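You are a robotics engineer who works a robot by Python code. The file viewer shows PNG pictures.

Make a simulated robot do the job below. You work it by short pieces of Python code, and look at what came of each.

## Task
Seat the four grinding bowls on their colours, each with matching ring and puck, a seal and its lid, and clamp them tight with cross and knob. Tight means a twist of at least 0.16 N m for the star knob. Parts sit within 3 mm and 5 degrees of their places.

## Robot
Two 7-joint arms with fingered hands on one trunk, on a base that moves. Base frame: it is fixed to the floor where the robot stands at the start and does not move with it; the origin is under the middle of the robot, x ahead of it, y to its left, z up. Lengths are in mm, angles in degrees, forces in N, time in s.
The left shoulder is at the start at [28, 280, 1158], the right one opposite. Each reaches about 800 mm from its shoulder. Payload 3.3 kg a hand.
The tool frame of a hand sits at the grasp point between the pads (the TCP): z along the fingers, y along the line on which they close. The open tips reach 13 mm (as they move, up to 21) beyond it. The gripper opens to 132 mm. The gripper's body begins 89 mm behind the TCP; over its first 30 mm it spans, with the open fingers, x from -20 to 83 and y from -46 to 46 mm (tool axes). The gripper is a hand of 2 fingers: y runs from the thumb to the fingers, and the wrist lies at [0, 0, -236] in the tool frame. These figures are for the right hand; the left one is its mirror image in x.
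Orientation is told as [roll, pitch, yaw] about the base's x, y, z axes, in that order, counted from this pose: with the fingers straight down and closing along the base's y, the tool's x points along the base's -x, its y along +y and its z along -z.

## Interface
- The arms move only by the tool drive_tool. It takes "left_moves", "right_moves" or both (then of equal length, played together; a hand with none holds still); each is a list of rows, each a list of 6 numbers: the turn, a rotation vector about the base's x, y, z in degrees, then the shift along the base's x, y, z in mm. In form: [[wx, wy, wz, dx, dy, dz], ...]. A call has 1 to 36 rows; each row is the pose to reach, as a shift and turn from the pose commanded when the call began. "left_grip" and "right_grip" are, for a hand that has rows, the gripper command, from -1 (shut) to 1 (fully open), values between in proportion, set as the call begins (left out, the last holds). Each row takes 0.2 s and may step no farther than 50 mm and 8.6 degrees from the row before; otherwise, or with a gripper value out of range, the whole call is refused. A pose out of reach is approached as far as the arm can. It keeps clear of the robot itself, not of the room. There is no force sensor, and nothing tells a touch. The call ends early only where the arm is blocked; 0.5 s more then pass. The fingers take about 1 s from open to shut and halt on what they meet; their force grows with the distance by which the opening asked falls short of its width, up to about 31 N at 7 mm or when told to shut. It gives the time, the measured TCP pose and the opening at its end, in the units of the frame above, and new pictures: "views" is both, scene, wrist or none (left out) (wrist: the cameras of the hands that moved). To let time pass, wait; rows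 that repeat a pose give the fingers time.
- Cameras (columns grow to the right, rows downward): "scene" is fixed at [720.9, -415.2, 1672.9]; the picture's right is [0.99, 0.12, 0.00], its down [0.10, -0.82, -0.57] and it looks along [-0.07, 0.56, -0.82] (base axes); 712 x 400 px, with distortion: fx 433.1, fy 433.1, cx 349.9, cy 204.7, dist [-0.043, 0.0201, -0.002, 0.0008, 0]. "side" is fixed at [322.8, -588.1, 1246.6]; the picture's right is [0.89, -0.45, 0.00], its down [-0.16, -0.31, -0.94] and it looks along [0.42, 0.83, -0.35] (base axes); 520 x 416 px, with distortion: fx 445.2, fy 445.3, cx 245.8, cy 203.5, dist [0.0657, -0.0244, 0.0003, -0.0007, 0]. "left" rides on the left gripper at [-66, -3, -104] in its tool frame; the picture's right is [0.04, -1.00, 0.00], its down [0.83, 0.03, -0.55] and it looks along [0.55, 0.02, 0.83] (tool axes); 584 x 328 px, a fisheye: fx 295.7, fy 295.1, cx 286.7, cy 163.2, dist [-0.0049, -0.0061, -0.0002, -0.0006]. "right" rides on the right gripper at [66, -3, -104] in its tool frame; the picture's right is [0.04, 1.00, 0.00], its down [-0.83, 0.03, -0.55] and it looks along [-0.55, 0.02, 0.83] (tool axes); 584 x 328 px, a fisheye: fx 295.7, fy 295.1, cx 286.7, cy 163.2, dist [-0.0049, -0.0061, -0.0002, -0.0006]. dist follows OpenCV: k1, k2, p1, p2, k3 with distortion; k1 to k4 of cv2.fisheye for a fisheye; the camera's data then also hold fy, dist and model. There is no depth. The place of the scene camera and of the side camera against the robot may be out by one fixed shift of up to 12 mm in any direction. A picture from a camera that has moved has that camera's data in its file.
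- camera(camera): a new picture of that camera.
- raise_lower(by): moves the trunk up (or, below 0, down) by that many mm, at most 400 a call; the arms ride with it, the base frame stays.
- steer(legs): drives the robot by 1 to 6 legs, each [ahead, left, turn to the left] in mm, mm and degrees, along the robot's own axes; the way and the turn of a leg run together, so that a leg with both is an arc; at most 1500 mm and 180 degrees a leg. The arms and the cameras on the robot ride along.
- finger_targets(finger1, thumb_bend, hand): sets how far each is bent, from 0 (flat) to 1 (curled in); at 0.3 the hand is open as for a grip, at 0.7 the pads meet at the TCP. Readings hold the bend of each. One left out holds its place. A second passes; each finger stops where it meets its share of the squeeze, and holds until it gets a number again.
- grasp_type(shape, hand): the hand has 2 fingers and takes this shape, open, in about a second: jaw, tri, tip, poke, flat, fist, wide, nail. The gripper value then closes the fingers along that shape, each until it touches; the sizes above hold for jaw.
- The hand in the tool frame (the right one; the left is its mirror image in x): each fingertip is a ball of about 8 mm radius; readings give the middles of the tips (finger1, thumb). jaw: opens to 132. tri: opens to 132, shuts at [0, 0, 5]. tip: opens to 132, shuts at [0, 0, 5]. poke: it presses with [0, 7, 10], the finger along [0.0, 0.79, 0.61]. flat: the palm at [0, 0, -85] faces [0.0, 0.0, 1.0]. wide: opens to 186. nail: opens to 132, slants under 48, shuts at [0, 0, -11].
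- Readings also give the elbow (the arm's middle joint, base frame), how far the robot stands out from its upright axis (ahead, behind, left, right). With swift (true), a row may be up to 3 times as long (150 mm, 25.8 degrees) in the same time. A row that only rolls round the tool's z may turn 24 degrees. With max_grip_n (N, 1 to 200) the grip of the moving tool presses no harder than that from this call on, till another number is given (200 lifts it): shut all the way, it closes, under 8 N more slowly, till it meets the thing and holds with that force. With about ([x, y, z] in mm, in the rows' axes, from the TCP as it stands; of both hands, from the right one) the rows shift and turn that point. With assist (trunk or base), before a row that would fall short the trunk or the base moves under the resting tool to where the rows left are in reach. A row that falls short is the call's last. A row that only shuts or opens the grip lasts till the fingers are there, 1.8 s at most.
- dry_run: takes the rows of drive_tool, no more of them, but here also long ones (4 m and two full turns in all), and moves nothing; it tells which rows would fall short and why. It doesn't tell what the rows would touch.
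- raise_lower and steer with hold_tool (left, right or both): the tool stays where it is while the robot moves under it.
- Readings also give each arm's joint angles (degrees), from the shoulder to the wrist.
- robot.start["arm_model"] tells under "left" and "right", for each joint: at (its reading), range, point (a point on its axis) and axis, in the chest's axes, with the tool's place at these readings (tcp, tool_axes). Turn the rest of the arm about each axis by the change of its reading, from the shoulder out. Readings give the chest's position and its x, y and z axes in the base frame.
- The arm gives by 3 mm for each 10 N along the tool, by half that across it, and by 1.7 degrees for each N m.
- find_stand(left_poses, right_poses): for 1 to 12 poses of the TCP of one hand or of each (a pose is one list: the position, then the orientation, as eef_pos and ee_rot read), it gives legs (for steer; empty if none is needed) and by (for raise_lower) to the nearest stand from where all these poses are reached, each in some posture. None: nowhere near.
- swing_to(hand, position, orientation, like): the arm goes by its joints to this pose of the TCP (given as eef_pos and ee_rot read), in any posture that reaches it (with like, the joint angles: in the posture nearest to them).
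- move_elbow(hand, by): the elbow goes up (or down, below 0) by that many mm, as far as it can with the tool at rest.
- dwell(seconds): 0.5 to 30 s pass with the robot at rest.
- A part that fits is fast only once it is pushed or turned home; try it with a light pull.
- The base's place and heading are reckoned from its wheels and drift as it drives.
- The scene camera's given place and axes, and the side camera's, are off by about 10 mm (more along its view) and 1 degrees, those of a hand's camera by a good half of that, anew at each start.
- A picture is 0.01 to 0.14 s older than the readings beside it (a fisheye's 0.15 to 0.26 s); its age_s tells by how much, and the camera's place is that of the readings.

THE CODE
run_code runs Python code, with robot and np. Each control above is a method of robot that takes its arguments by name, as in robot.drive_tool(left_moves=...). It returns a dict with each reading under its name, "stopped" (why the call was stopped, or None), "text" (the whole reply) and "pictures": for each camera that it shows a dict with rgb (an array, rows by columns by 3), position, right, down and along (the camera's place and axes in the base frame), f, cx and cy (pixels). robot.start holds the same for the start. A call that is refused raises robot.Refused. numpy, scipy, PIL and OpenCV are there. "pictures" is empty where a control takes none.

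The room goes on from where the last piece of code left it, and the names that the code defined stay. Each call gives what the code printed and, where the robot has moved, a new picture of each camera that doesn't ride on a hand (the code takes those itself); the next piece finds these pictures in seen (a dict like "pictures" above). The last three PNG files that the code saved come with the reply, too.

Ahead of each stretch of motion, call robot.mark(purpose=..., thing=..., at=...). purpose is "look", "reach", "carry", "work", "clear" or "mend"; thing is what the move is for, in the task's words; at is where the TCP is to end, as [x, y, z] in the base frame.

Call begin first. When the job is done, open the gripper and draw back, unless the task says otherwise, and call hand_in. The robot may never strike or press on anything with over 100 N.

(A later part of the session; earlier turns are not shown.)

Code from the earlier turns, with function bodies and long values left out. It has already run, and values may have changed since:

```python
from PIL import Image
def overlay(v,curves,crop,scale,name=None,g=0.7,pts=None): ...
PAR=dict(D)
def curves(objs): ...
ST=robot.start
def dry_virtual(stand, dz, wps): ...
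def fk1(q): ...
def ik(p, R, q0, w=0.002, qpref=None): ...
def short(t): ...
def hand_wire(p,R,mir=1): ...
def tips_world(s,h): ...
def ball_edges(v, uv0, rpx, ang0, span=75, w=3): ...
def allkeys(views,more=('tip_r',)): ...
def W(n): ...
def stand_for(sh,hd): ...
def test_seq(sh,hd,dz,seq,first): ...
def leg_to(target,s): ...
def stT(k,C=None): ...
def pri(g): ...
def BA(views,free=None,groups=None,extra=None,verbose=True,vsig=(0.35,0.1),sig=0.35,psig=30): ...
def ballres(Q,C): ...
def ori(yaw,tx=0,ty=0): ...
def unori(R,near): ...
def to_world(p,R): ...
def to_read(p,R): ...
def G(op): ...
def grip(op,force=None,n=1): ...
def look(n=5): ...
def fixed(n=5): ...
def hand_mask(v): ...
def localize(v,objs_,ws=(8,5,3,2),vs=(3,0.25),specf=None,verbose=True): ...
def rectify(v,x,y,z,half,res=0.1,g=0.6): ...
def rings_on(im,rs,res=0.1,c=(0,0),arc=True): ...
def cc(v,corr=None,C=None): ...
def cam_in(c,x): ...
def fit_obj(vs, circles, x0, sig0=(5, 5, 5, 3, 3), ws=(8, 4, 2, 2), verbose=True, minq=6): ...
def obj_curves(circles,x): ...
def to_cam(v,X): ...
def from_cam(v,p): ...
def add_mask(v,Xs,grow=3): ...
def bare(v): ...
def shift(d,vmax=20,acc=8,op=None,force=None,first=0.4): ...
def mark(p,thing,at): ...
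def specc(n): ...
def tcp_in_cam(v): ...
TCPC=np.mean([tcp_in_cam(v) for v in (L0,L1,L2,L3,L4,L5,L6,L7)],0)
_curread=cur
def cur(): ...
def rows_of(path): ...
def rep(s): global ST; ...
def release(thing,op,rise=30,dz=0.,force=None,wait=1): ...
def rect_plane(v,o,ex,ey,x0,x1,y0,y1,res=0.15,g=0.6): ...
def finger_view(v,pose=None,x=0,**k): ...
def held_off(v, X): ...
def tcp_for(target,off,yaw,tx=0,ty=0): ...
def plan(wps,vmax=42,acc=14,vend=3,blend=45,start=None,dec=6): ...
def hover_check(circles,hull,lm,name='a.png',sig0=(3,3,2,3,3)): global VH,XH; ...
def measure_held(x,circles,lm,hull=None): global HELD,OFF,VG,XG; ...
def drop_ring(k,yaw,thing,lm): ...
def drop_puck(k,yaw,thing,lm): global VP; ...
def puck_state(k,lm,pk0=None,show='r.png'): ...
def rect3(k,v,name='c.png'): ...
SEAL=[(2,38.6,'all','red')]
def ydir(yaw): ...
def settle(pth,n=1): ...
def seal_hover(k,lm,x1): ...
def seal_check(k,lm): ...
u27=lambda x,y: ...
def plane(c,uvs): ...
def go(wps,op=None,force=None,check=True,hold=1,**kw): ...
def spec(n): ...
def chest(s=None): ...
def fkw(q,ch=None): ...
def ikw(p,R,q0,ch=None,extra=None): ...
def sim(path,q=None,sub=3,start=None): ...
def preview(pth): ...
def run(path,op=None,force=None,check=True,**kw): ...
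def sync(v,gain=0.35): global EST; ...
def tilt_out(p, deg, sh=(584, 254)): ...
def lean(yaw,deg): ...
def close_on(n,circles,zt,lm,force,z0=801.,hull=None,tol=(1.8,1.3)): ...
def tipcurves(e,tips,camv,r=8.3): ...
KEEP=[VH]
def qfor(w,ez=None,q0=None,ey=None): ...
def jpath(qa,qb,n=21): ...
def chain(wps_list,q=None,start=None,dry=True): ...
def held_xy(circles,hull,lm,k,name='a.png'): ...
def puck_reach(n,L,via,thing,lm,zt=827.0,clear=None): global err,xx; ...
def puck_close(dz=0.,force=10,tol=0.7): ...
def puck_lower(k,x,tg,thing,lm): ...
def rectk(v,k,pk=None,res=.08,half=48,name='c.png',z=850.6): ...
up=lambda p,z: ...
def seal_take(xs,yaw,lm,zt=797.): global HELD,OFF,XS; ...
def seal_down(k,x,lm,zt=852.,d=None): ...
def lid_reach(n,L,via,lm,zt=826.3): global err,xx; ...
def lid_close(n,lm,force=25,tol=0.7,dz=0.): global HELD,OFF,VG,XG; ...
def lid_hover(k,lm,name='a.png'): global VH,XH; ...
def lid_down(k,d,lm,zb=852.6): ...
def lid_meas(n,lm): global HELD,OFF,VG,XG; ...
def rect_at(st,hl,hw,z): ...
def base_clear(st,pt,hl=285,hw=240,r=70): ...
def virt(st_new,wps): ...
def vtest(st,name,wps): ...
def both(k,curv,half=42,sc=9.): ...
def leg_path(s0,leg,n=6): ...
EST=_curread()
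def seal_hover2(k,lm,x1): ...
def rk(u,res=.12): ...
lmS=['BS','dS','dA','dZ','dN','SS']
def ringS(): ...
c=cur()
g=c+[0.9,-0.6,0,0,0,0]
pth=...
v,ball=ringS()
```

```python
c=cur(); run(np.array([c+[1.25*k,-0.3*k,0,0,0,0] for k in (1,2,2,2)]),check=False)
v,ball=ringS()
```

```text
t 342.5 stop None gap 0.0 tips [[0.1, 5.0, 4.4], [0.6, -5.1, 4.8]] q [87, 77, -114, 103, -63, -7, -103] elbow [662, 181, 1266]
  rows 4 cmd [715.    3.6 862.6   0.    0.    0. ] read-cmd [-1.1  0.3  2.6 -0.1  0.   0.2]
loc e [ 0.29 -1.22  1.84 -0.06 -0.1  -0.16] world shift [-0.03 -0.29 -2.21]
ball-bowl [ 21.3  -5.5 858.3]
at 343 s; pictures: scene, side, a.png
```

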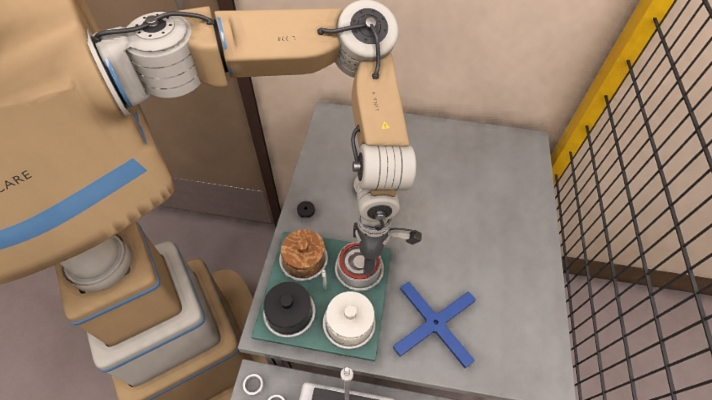

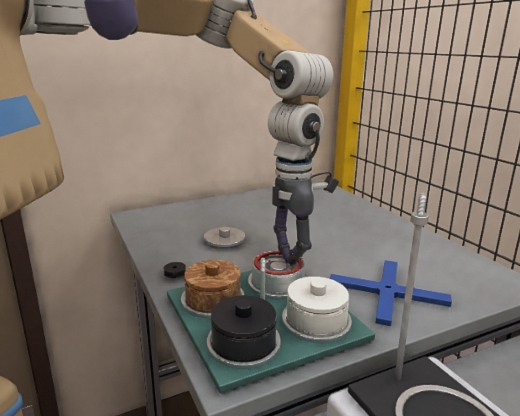

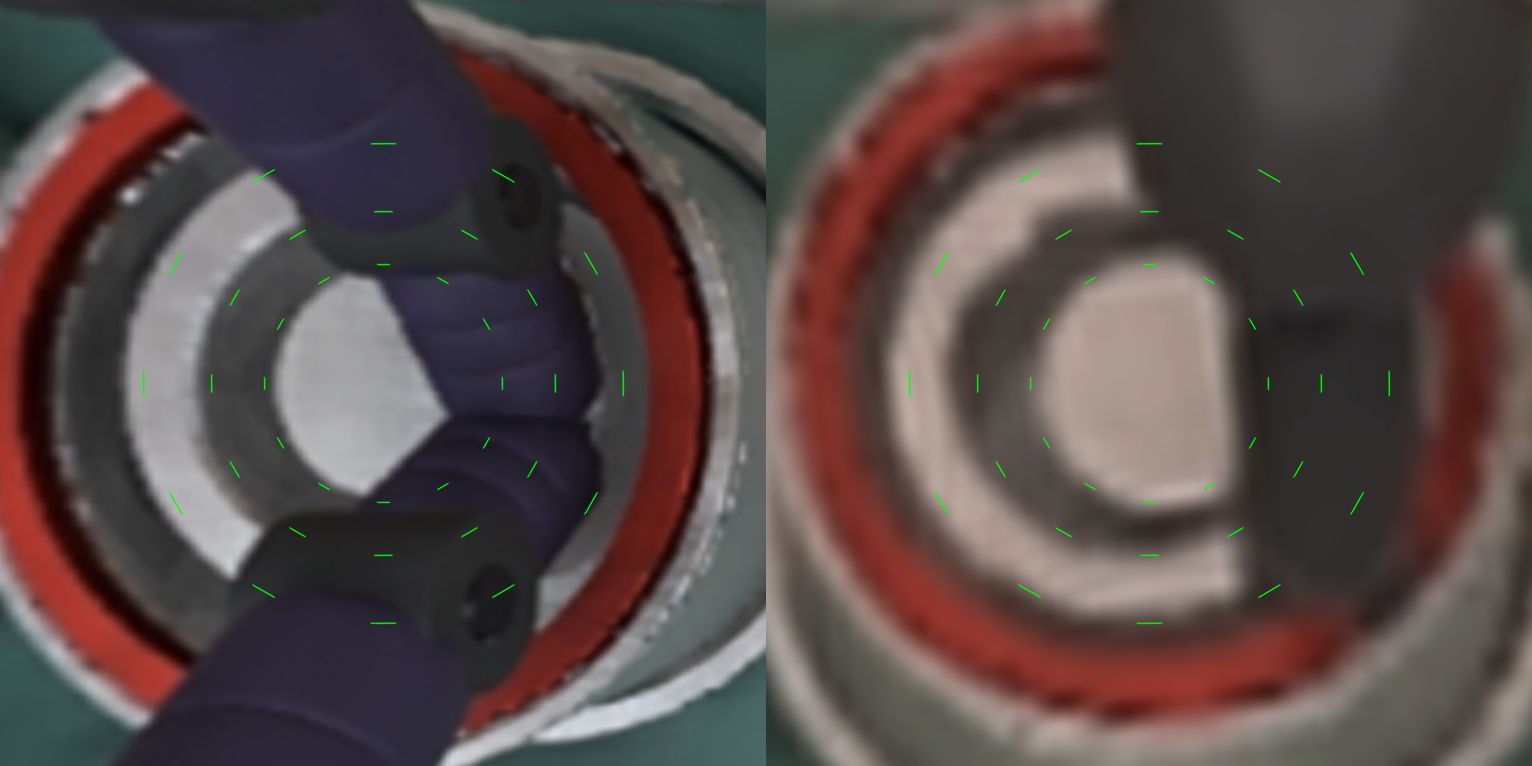

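```python
c=cur(); g=np.array([712.3,79.0,872,0,0,0.])
run(np.array([c+[-1,0,3,0,0,0],c+[-1.5,0,9,0,0,0],c+[-2,2,17,0,0,0]]),check=False)
pth=settle(plan([[712.5,30,888,0,0,0],up(g,888)],vmax=14,acc=8,blend=10),1); run(pth,op=132,force=31)
for _ in range(3):
    if ST['left_finger_gap']<129: s=robot.dwell(seconds=0.5); rep(s)
go([g],vmax=8,acc=5,hold=2)
def thumbS():
    v=look(); localize(v,lmS,ws=(5,3,2,2),vs=(4,.25)); R=ori(*EST[3:]); ball=from_cam(v,TCPC)+R@np.array(ST['left_fingertips'][1]); print('thumb-bowl',(ball-np.r_[W('BS'),0]).round(1))
    S,D_=fixed(8); Image.fromarray(np.hstack([rk(v),rk(S)])).save('a.png'); overlay(v,curves(lmS),(0,0,584,328),2.4,'b.png'); return v,ball
v,ball=thumbS()
```

```text
t 343.6 stop None gap 0.0 tips [[0.1, 5.0, 4.4], [0.6, -5.1, 4.8]] q [89, 79, -113, 106, -67, -7, -102] elbow [660, 186, 1273]
  rows 3 cmd [713.    5.6 879.6   0.    0.    0. ] read-cmd [-0.8 -0.6  0.4 -0.1  0.   0.2]
t 345.3 stop None gap 131.9 tips [[-0.3, 74.0, 5.0], [0.5, -75.6, 5.5]] q [89, 92, -112, 109, -68, -7, -113] elbow [625, 251, 1273]
  rows 8 cmd [712.3  79.  888.    0.    0.    0. ] read-cmd [-1.6 -1.7 -0.9 -0.1  0.   0.2]
t 346.4 stop None gap 131.9 tips [[-0.3, 74.0, 5.0], [0.5, -75.6, 5.5]] q [87, 91, -113, 107, -64, -8, -114] elbow [632, 244, 1270]
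  rows 5 cmd [712.3  79.  872.    0.    0.    0. ] read-cmd [-1.1 -0.7  1.5 -0.1  0.   0.2]
loc e [-0.05 -2.08  0.23  0.12 -0.11 -0.14] world shift [ 1.6  -0.01 -1.35]
thumb-bowl [ 19.9  -7.8 864.8]
at 346 s; pictures: scene, side, a.png, b.png
```

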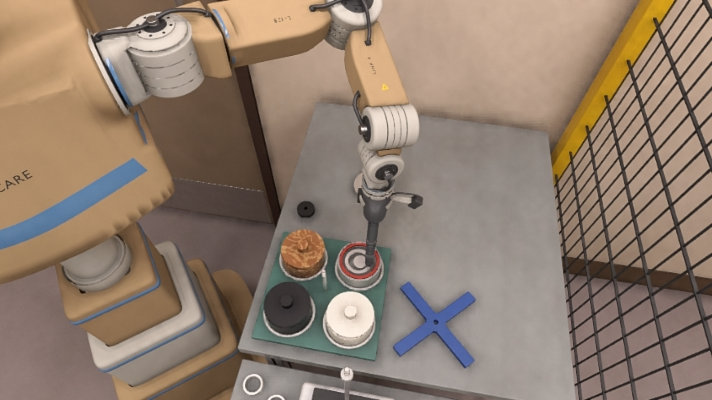

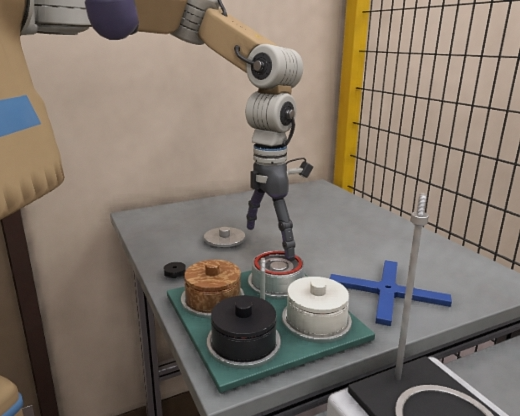

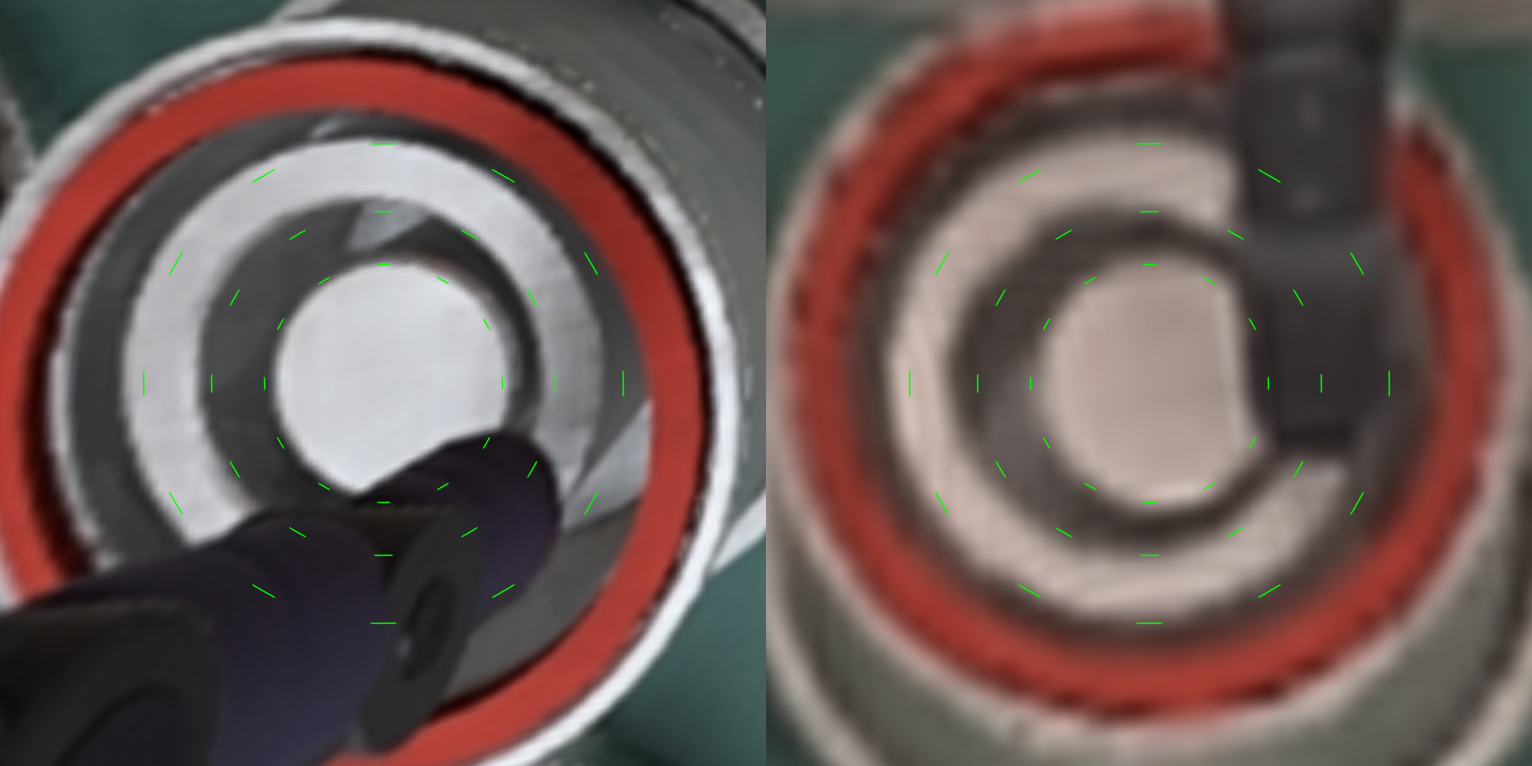

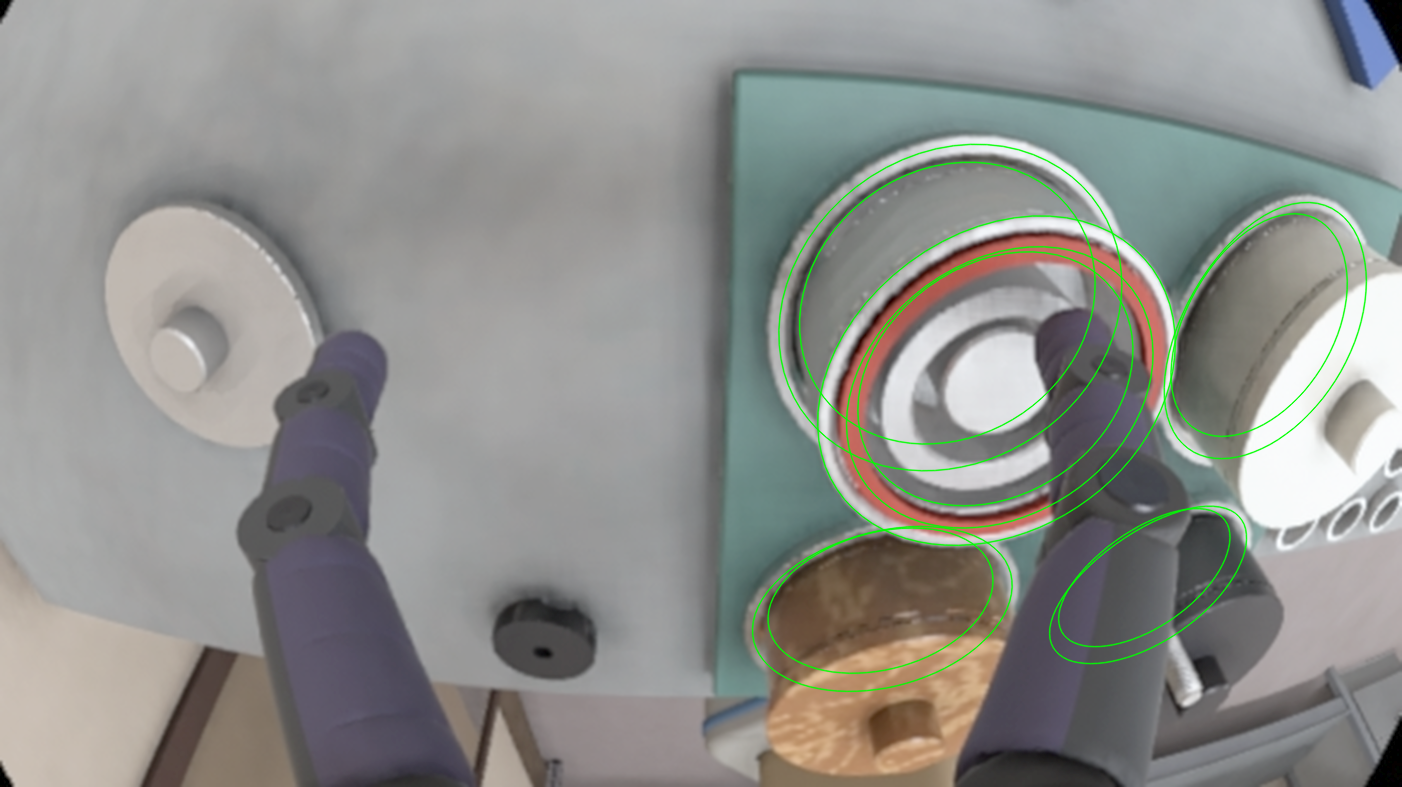

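```python
c=cur(); g=c+[0.2,2.0,0,0,0,0]
pth=[up(g,868.5),up(g,865.5),up(g,863.3),up(g,862.5)]+[up(g,862.5)+[1.1*k,-0.3*k,0,0,0,0] for k in (1,2,3,4,4,4)]
run(np.array(pth),check=False)
v,ball=thumbS()
```

```text
t 348.6 stop None gap 129.7 tips [[-0.3, 74.0, 5.0], [0.0, -74.6, 3.3]] q [86, 90, -114, 105, -61, -7, -115] elbow [633, 240, 1273]
  rows 10 cmd [716.9  79.8 862.5   0.    0.    0. ] read-cmd [-2.2 -1.   0.8 -0.1 -0.1  0.2]
loc e [-1.35 -2.21  1.38  0.17 -0.08 -0.19] world shift [ 1.11  1.31 -2.38]
thumb-bowl [ 24.3  -4.8 858.6]
at 349 s; pictures: scene, side, a.png, b.png
```

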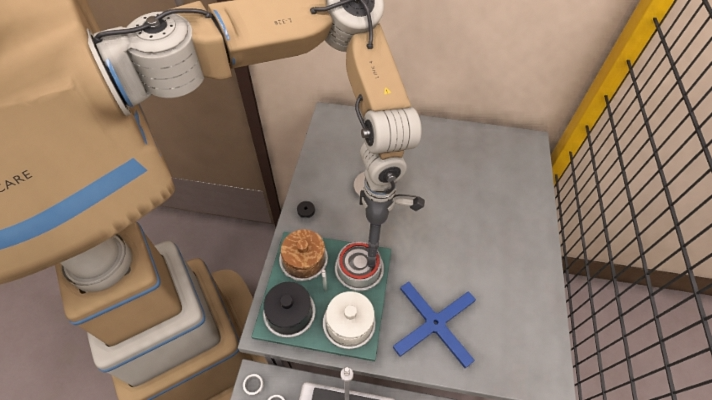

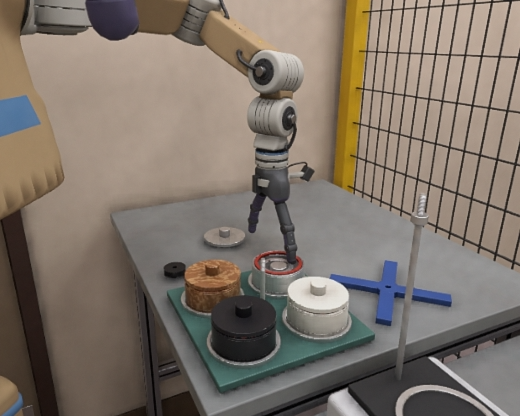

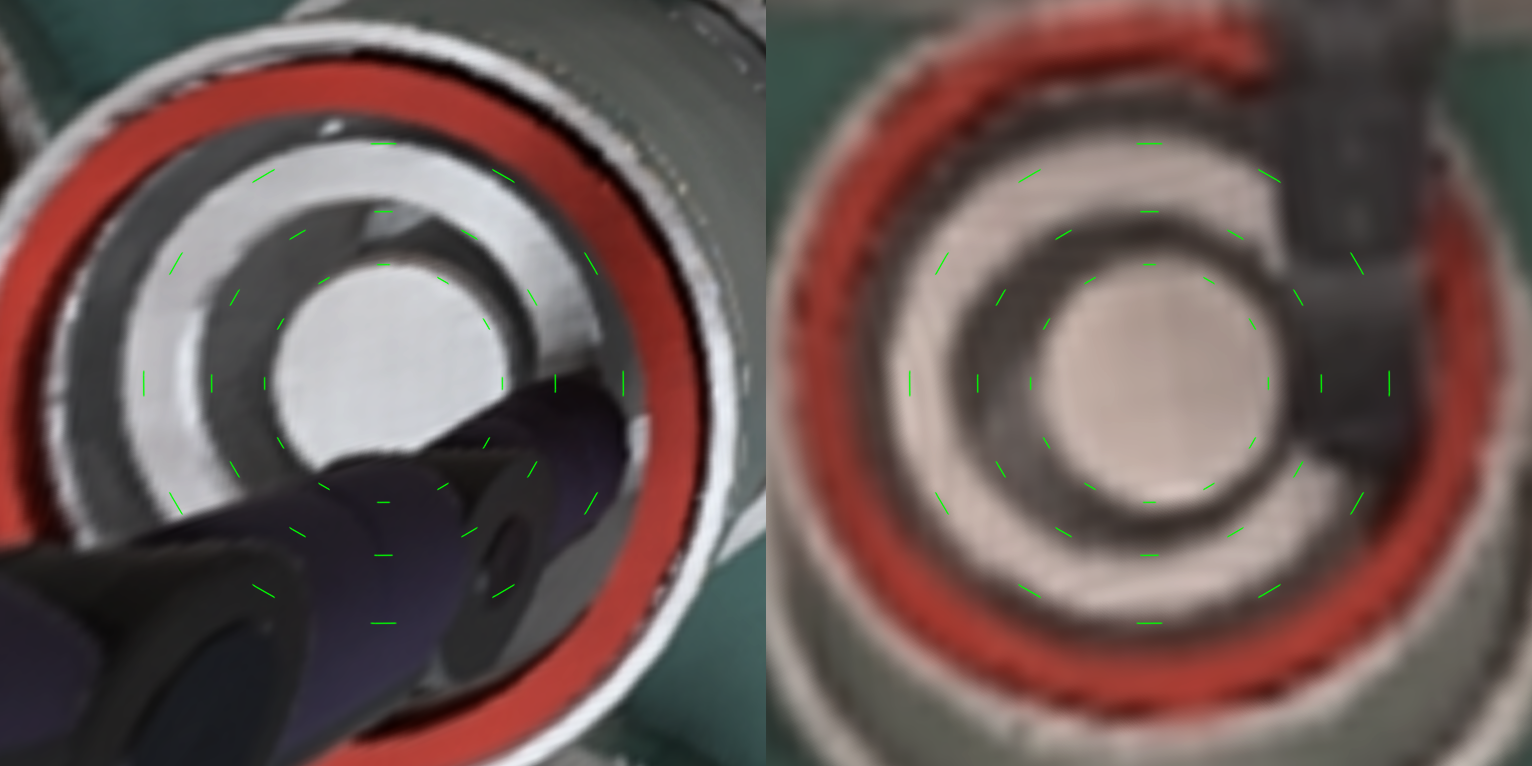

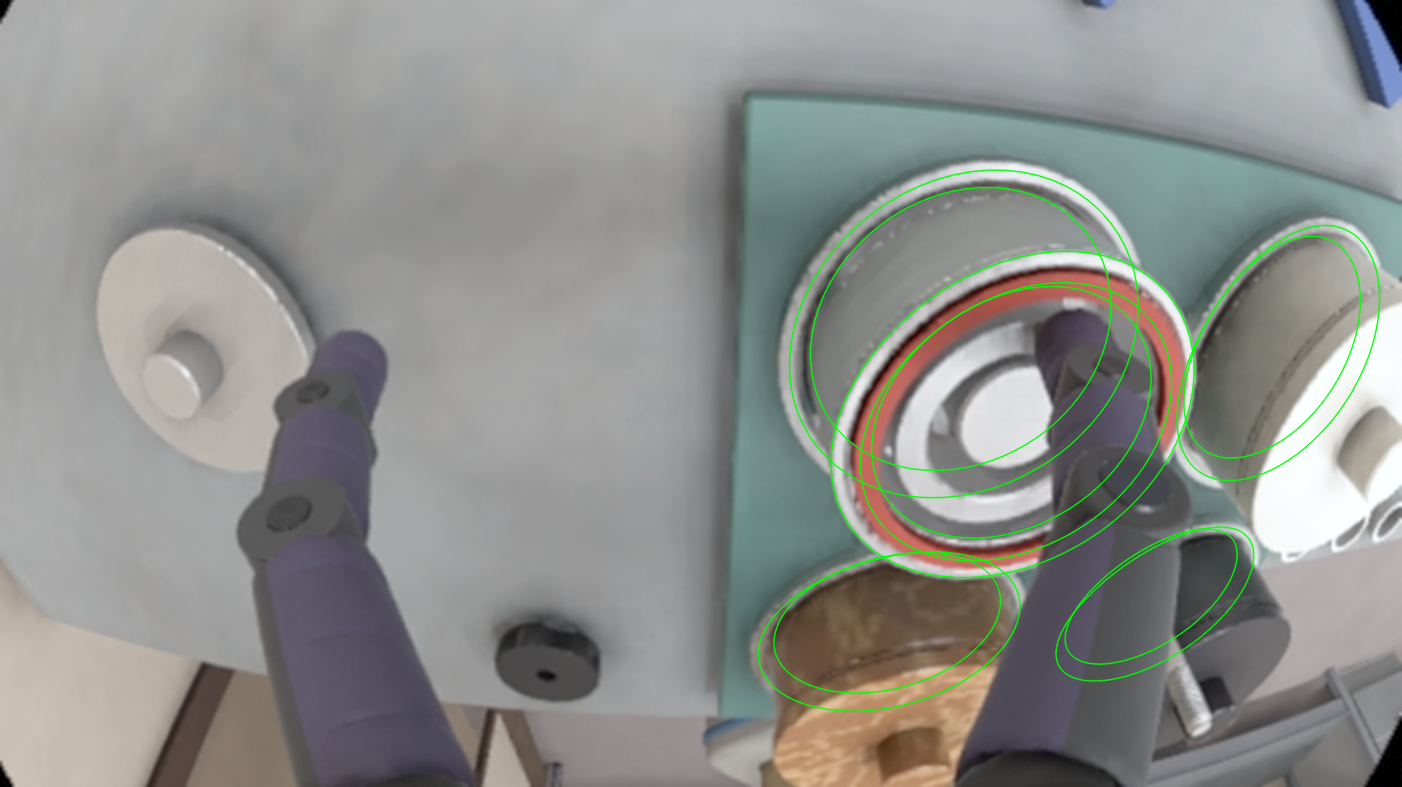

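```python
c=cur(); g=c+[-4.8,0.2,0,0,0,0]
pth=[up(c,865),up(g,865.5),up(g,864),up(g,861),up(g,859.3)]+[up(g,859.3)+[1.1*k,-0.3*k,0,0,0,0] for k in (1,2,3,4,4,4)]
run(np.array(pth),check=False)
v,ball=thumbS()
```

```text
t 350.8 stop None gap 131.8 tips [[-0.3, 74.0, 5.0], [-0.6, -74.9, 3.4]] q [85, 90, -114, 105, -60, -7, -116] elbow [628, 237, 1268]
  rows 11 cmd [716.5  78.8 859.3   0.    0.    0. ] read-cmd [-1.1 -0.1  1.3 -0.3 -0.7  0.2]
loc e [ 0.04 -2.98  1.54  0.12 -0.12 -0.12] world shift [ 1.62 -0.15 -2.94]
thumb-bowl [ 24.2  -6.6 855.7]
at 351 s; pictures: scene, side, a.png, b.png
```

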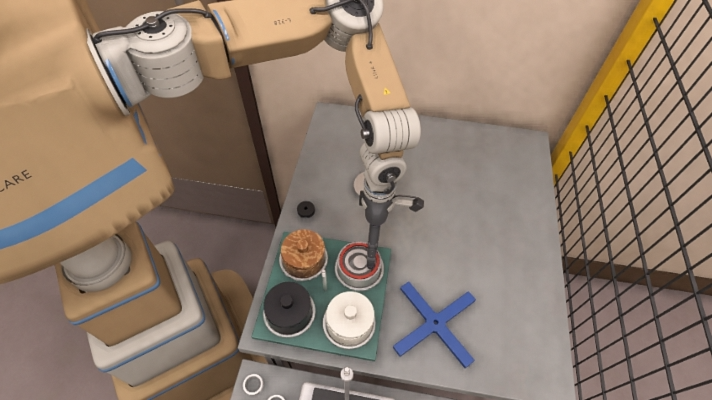

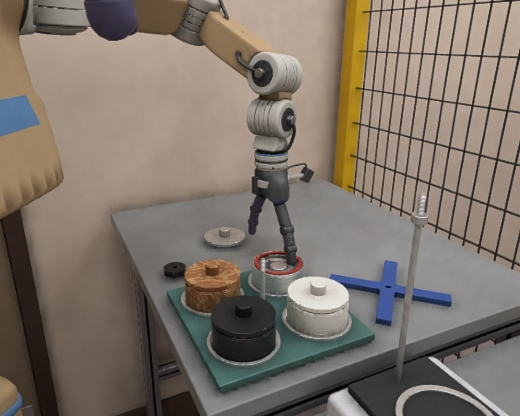

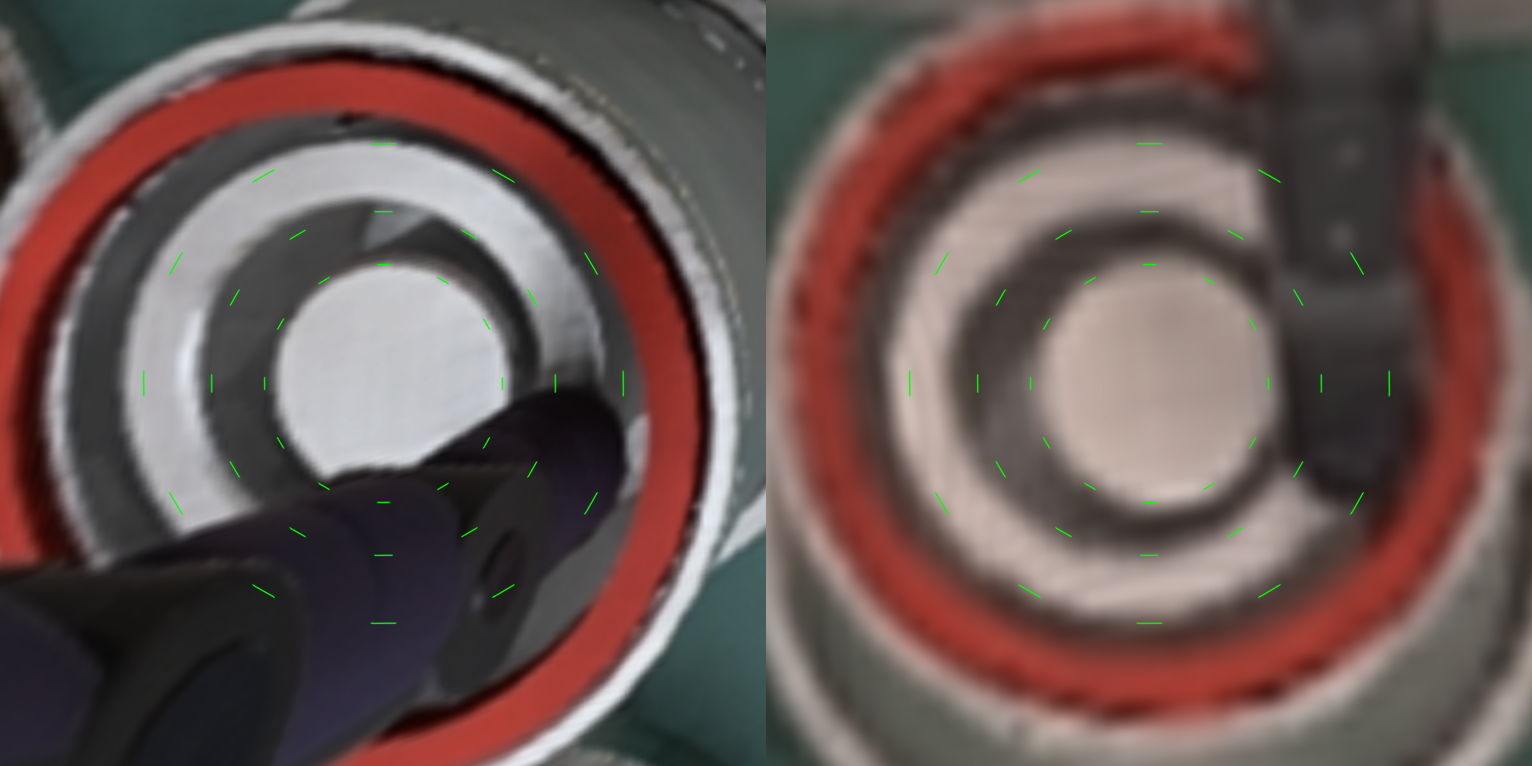

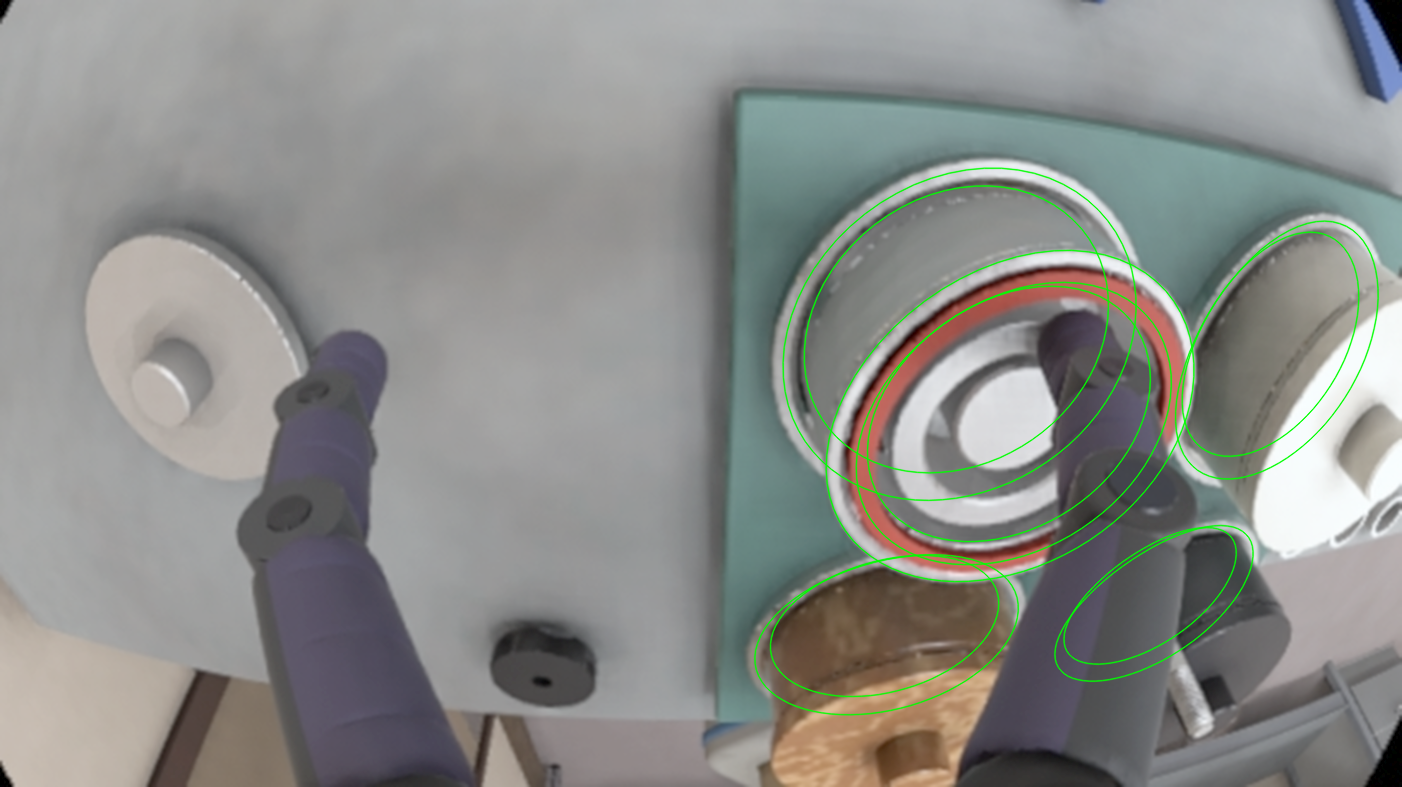

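```python
c=cur(); Lh=[75,6*np.cos(np.radians(75)),6*np.sin(np.radians(75))]; R=ori(*Lh); u_=np.array([0.966,-0.259])
tb=R@[0,-18.3,4.2]; print(tb, R@[0,18.3,4.8])
g=np.r_[W('BS')+[0,0.25]+12.3*u_-tb[:2]+[0.3,0.8],873,Lh]
pth=plan([up(c+[-1.5,0,0,0,0,0],893),up(g,893)],vmax=22,acc=8,blend=14); preview(pth); run(pth,op=20,force=31)
for _ in range(4):
    if ST['left_finger_gap']>24: s=robot.dwell(seconds=0.6); rep(s)
go([g],vmax=9,acc=5,hold=2)
v,ball=thumbS(); print('radial',(ball[:2]-W('BS'))@u_,'side',(ball[:2]-W('BS'))@[0.259,0.966])
```

```text
[17.1555489  -4.59681547 -6.08986284] [-18.06424958   4.84030109  -2.86083422]
elbow y max 250.0 end q [88, 79, -108, 108, -73, -2, -25] elbow [ 658.  192. 1270.] err 0.0 | ok
t 354.0 stop None gap 20.7 tips [[-1.1, 17.7, 4.8], [0.1, -18.8, 4.9]] q [90, 79, -111, 108, -72, -1, -25] elbow [660, 185, 1275]
  rows 14 cmd [686.   12.3 893.   75.    1.6   5.8] read-cmd [-1.7 -1.1  1.3  0.   0.2  0.1]
t 355.4 stop None gap 20.7 tips [[-1.1, 17.7, 4.8], [0.1, -18.8, 4.9]] q [86, 77, -113, 105, -67, -2, -26] elbow [660, 182, 1268]
  rows 6 cmd [686.   12.3 873.   75.    1.6   5.8] read-cmd [-0.6 -1.7 -0.4 -0.   0.2 -0.1]
loc e [ 2.02 -2.61 -0.46  0.08  0.06  0.07] world shift [ 2.53  1.76 -1.27]
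thumb-bowl [ 12.2  -2.  864.5]
radial 12.285918255862727 side 1.2007209888213657
at 355 s; pictures: scene, side, a.png, b.png
```

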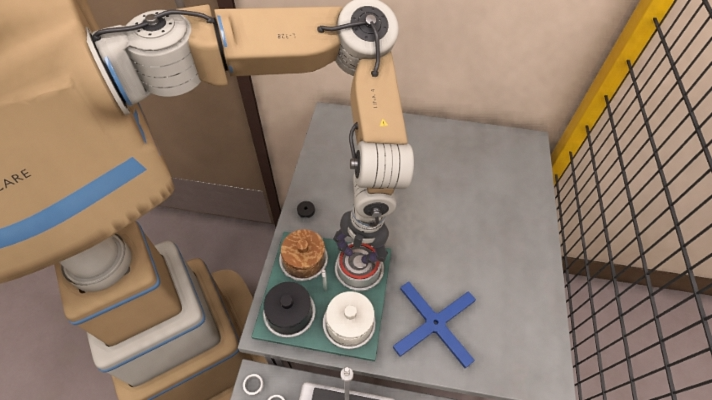

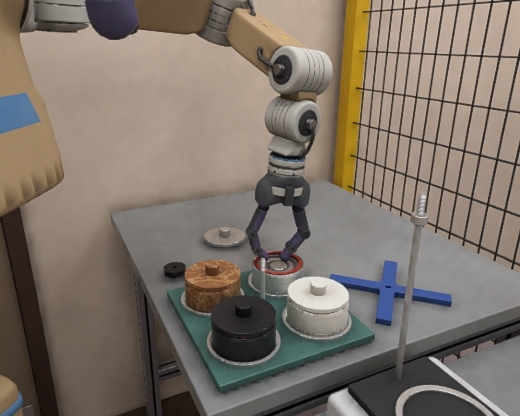

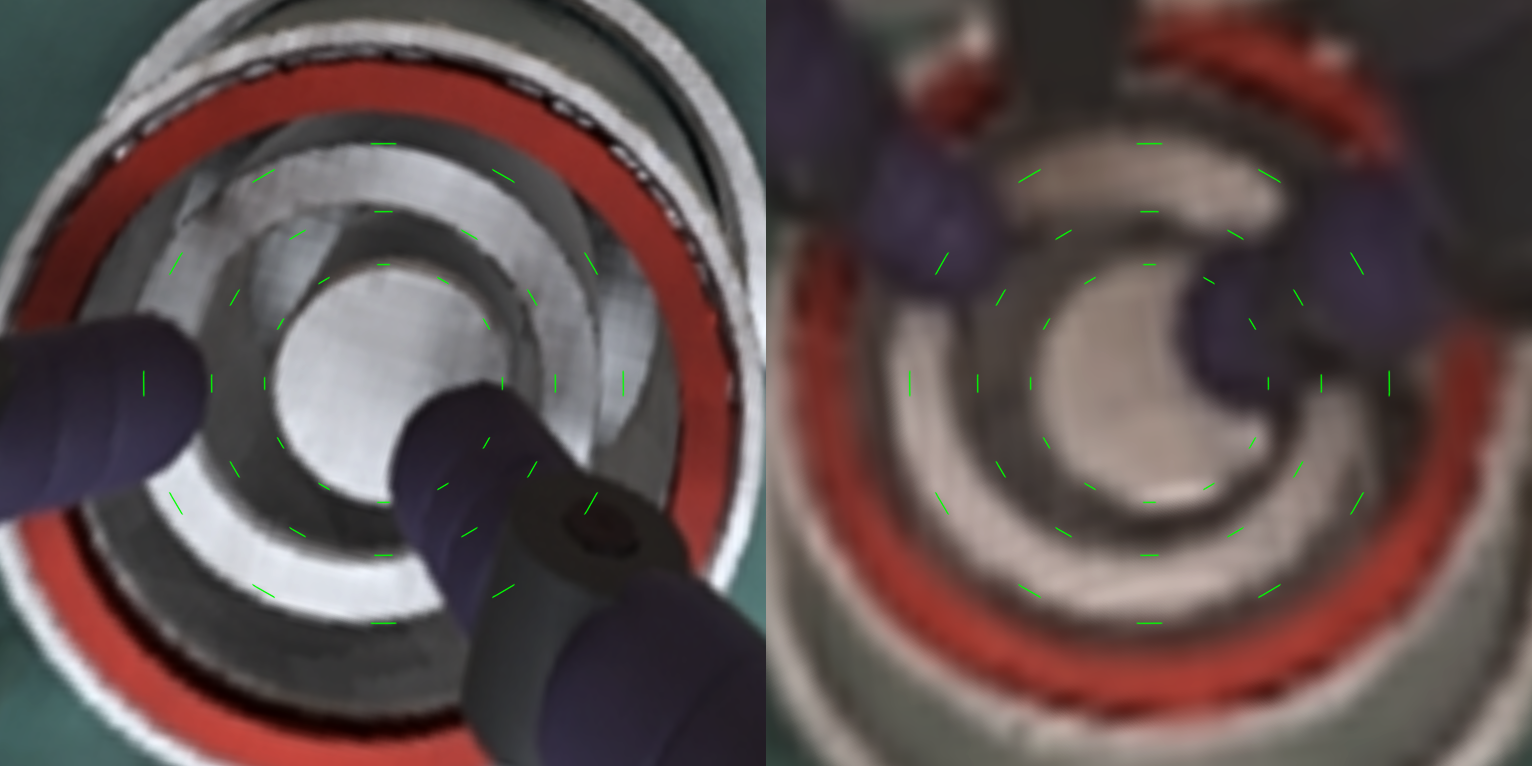

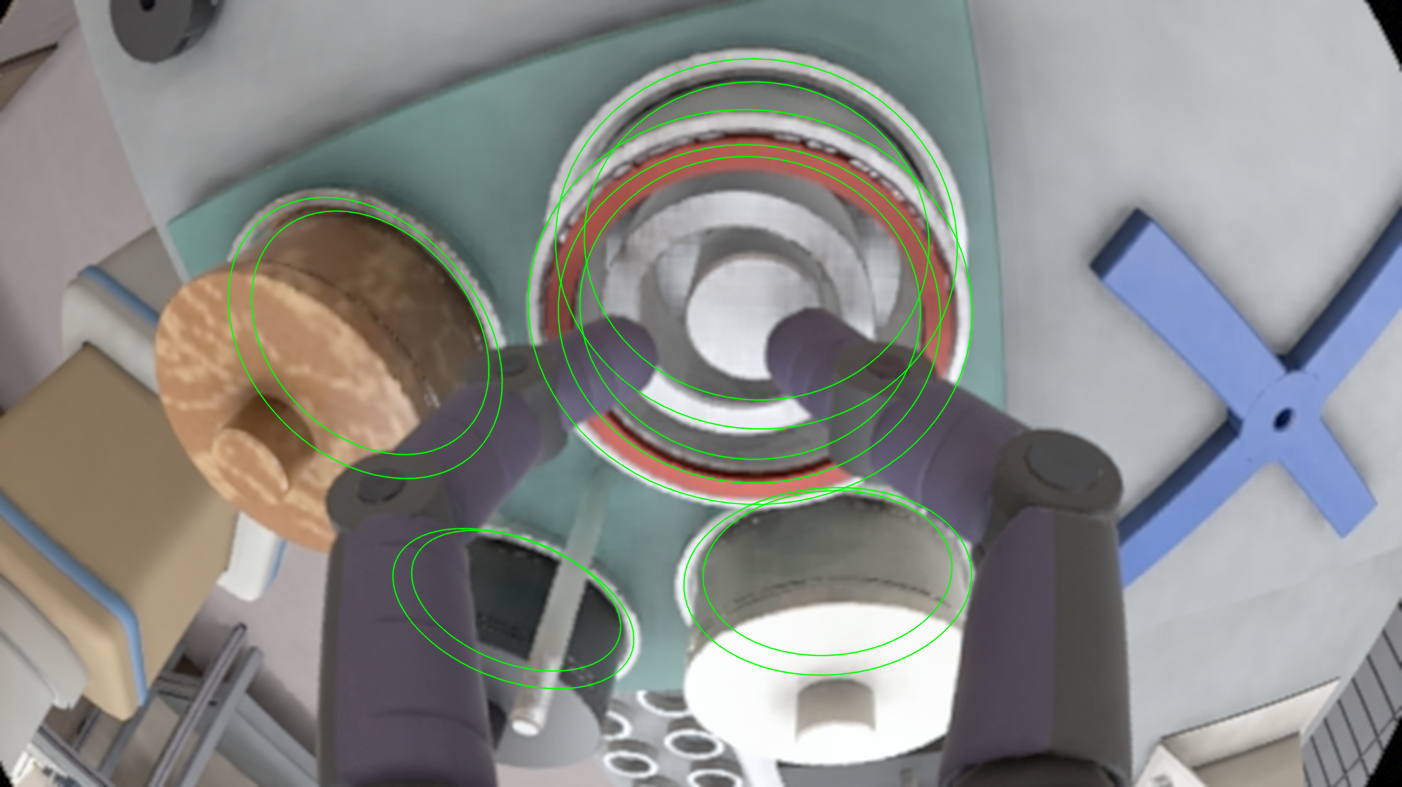

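```python
KEEP.append(v); c=cur(); g=c+[-0.2,-0.8,0,0,0,0]; U=np.r_[u_,0,0,0,0]
pth=[up(g,869.5),up(g,866.5),up(g,864.6)]+[up(g,864.4)+1.2*k*U for k in (1,2,3,4,5,5,5)]
run(np.array(pth),check=False)
v,ball=thumbS(); print('radial',(ball[:2]-W('BS'))@u_,'side',(ball[:2]-W('BS'))@[0.259,0.966])
```

```text
t 357.7 stop None gap 21.1 tips [[-1.1, 17.7, 4.8], [-0.1, -18.8, 4.1]] q [85, 76, -113, 103, -66, -2, -28] elbow [663, 180, 1268]
  rows 10 cmd [691.6   9.9 864.4  75.    1.6   5.8] read-cmd [-1.5 -2.   3.3 -0.1  0.1 -0.3]
loc e [-0.08 -2.74  0.76  0.14  0.16  0.18] world shift [ 0.27  1.85 -2.14]
thumb-bowl [ 16.7  -4.8 859.3]
radial 17.3884933188594 side -0.30293763537772417
at 358 s; pictures: scene, side, a.png, b.png
```

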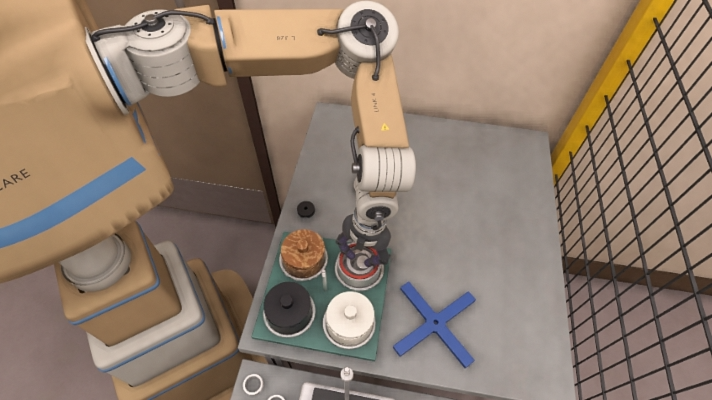

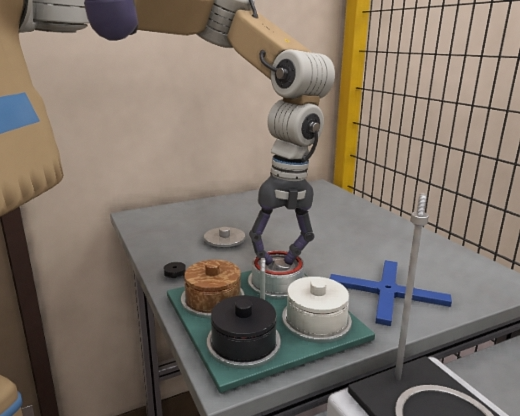

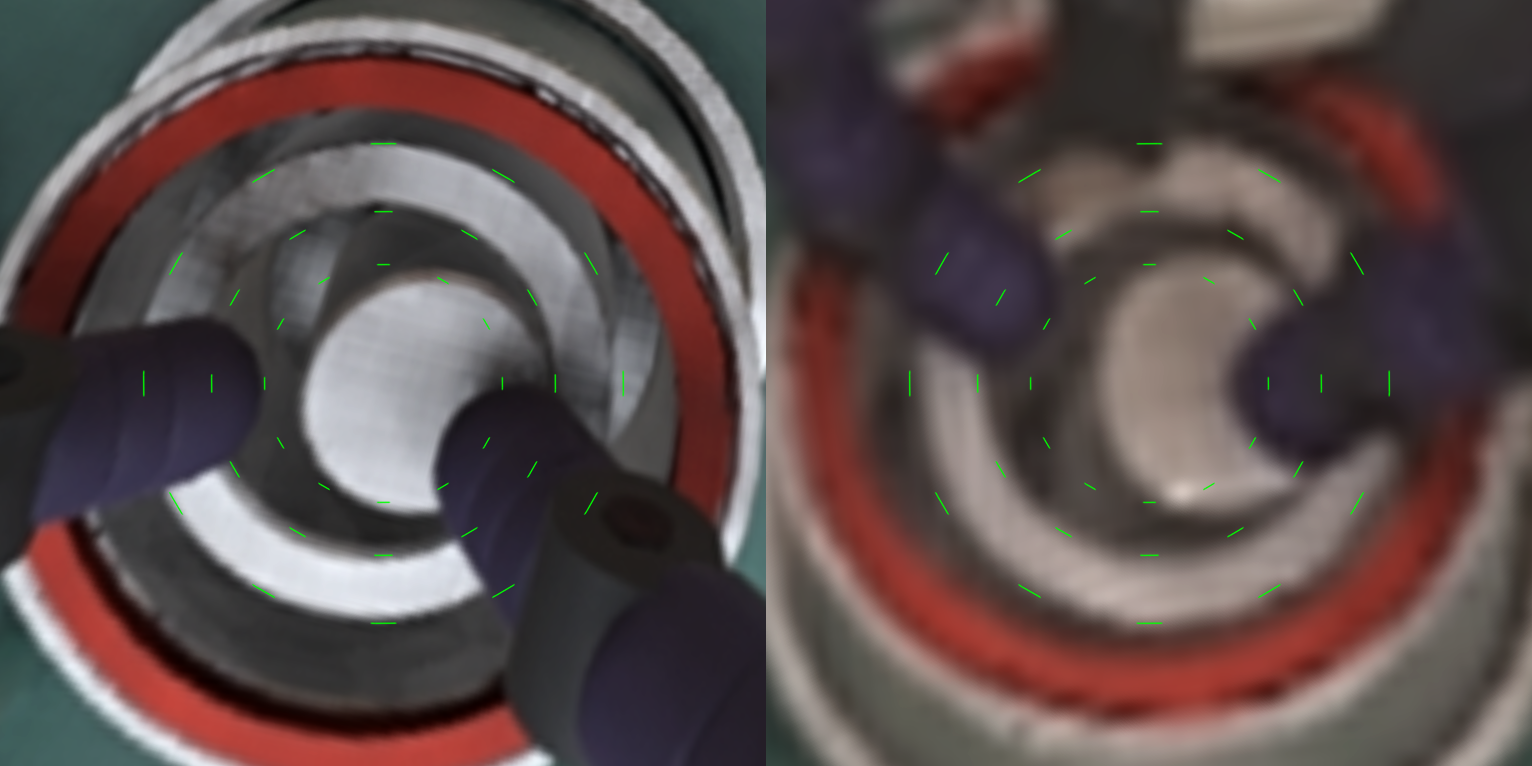

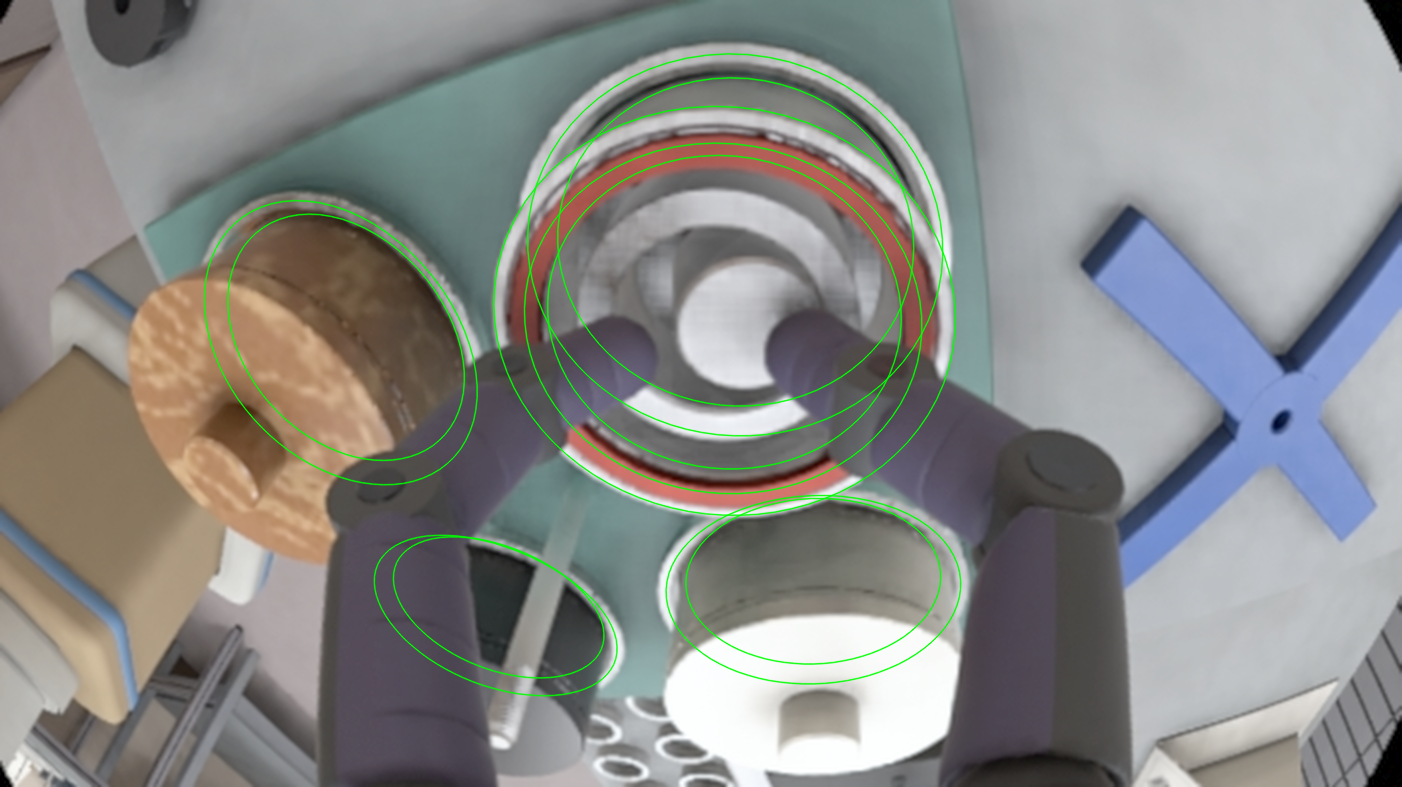

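```python
S,D_=fixed(12)
Image.fromarray(both('S',[],half=30,sc=13)).save('a.png')
xp=fit_obj(v,[(25.7,14.3,'all','edge')],[695,8.2,825],sig0=(3,3,2,8,8),ws=(4,2,2))
Image.fromarray(np.hstack([rk(D_),rk(S)])).save('b.png')
```

```text
obj [693.66   8.95 825.41   2.     5.83] sd [1.47 1.33 1.51 1.93 2.74] n [37] med 0.12
at 358 s; pictures: a.png, b.png
```

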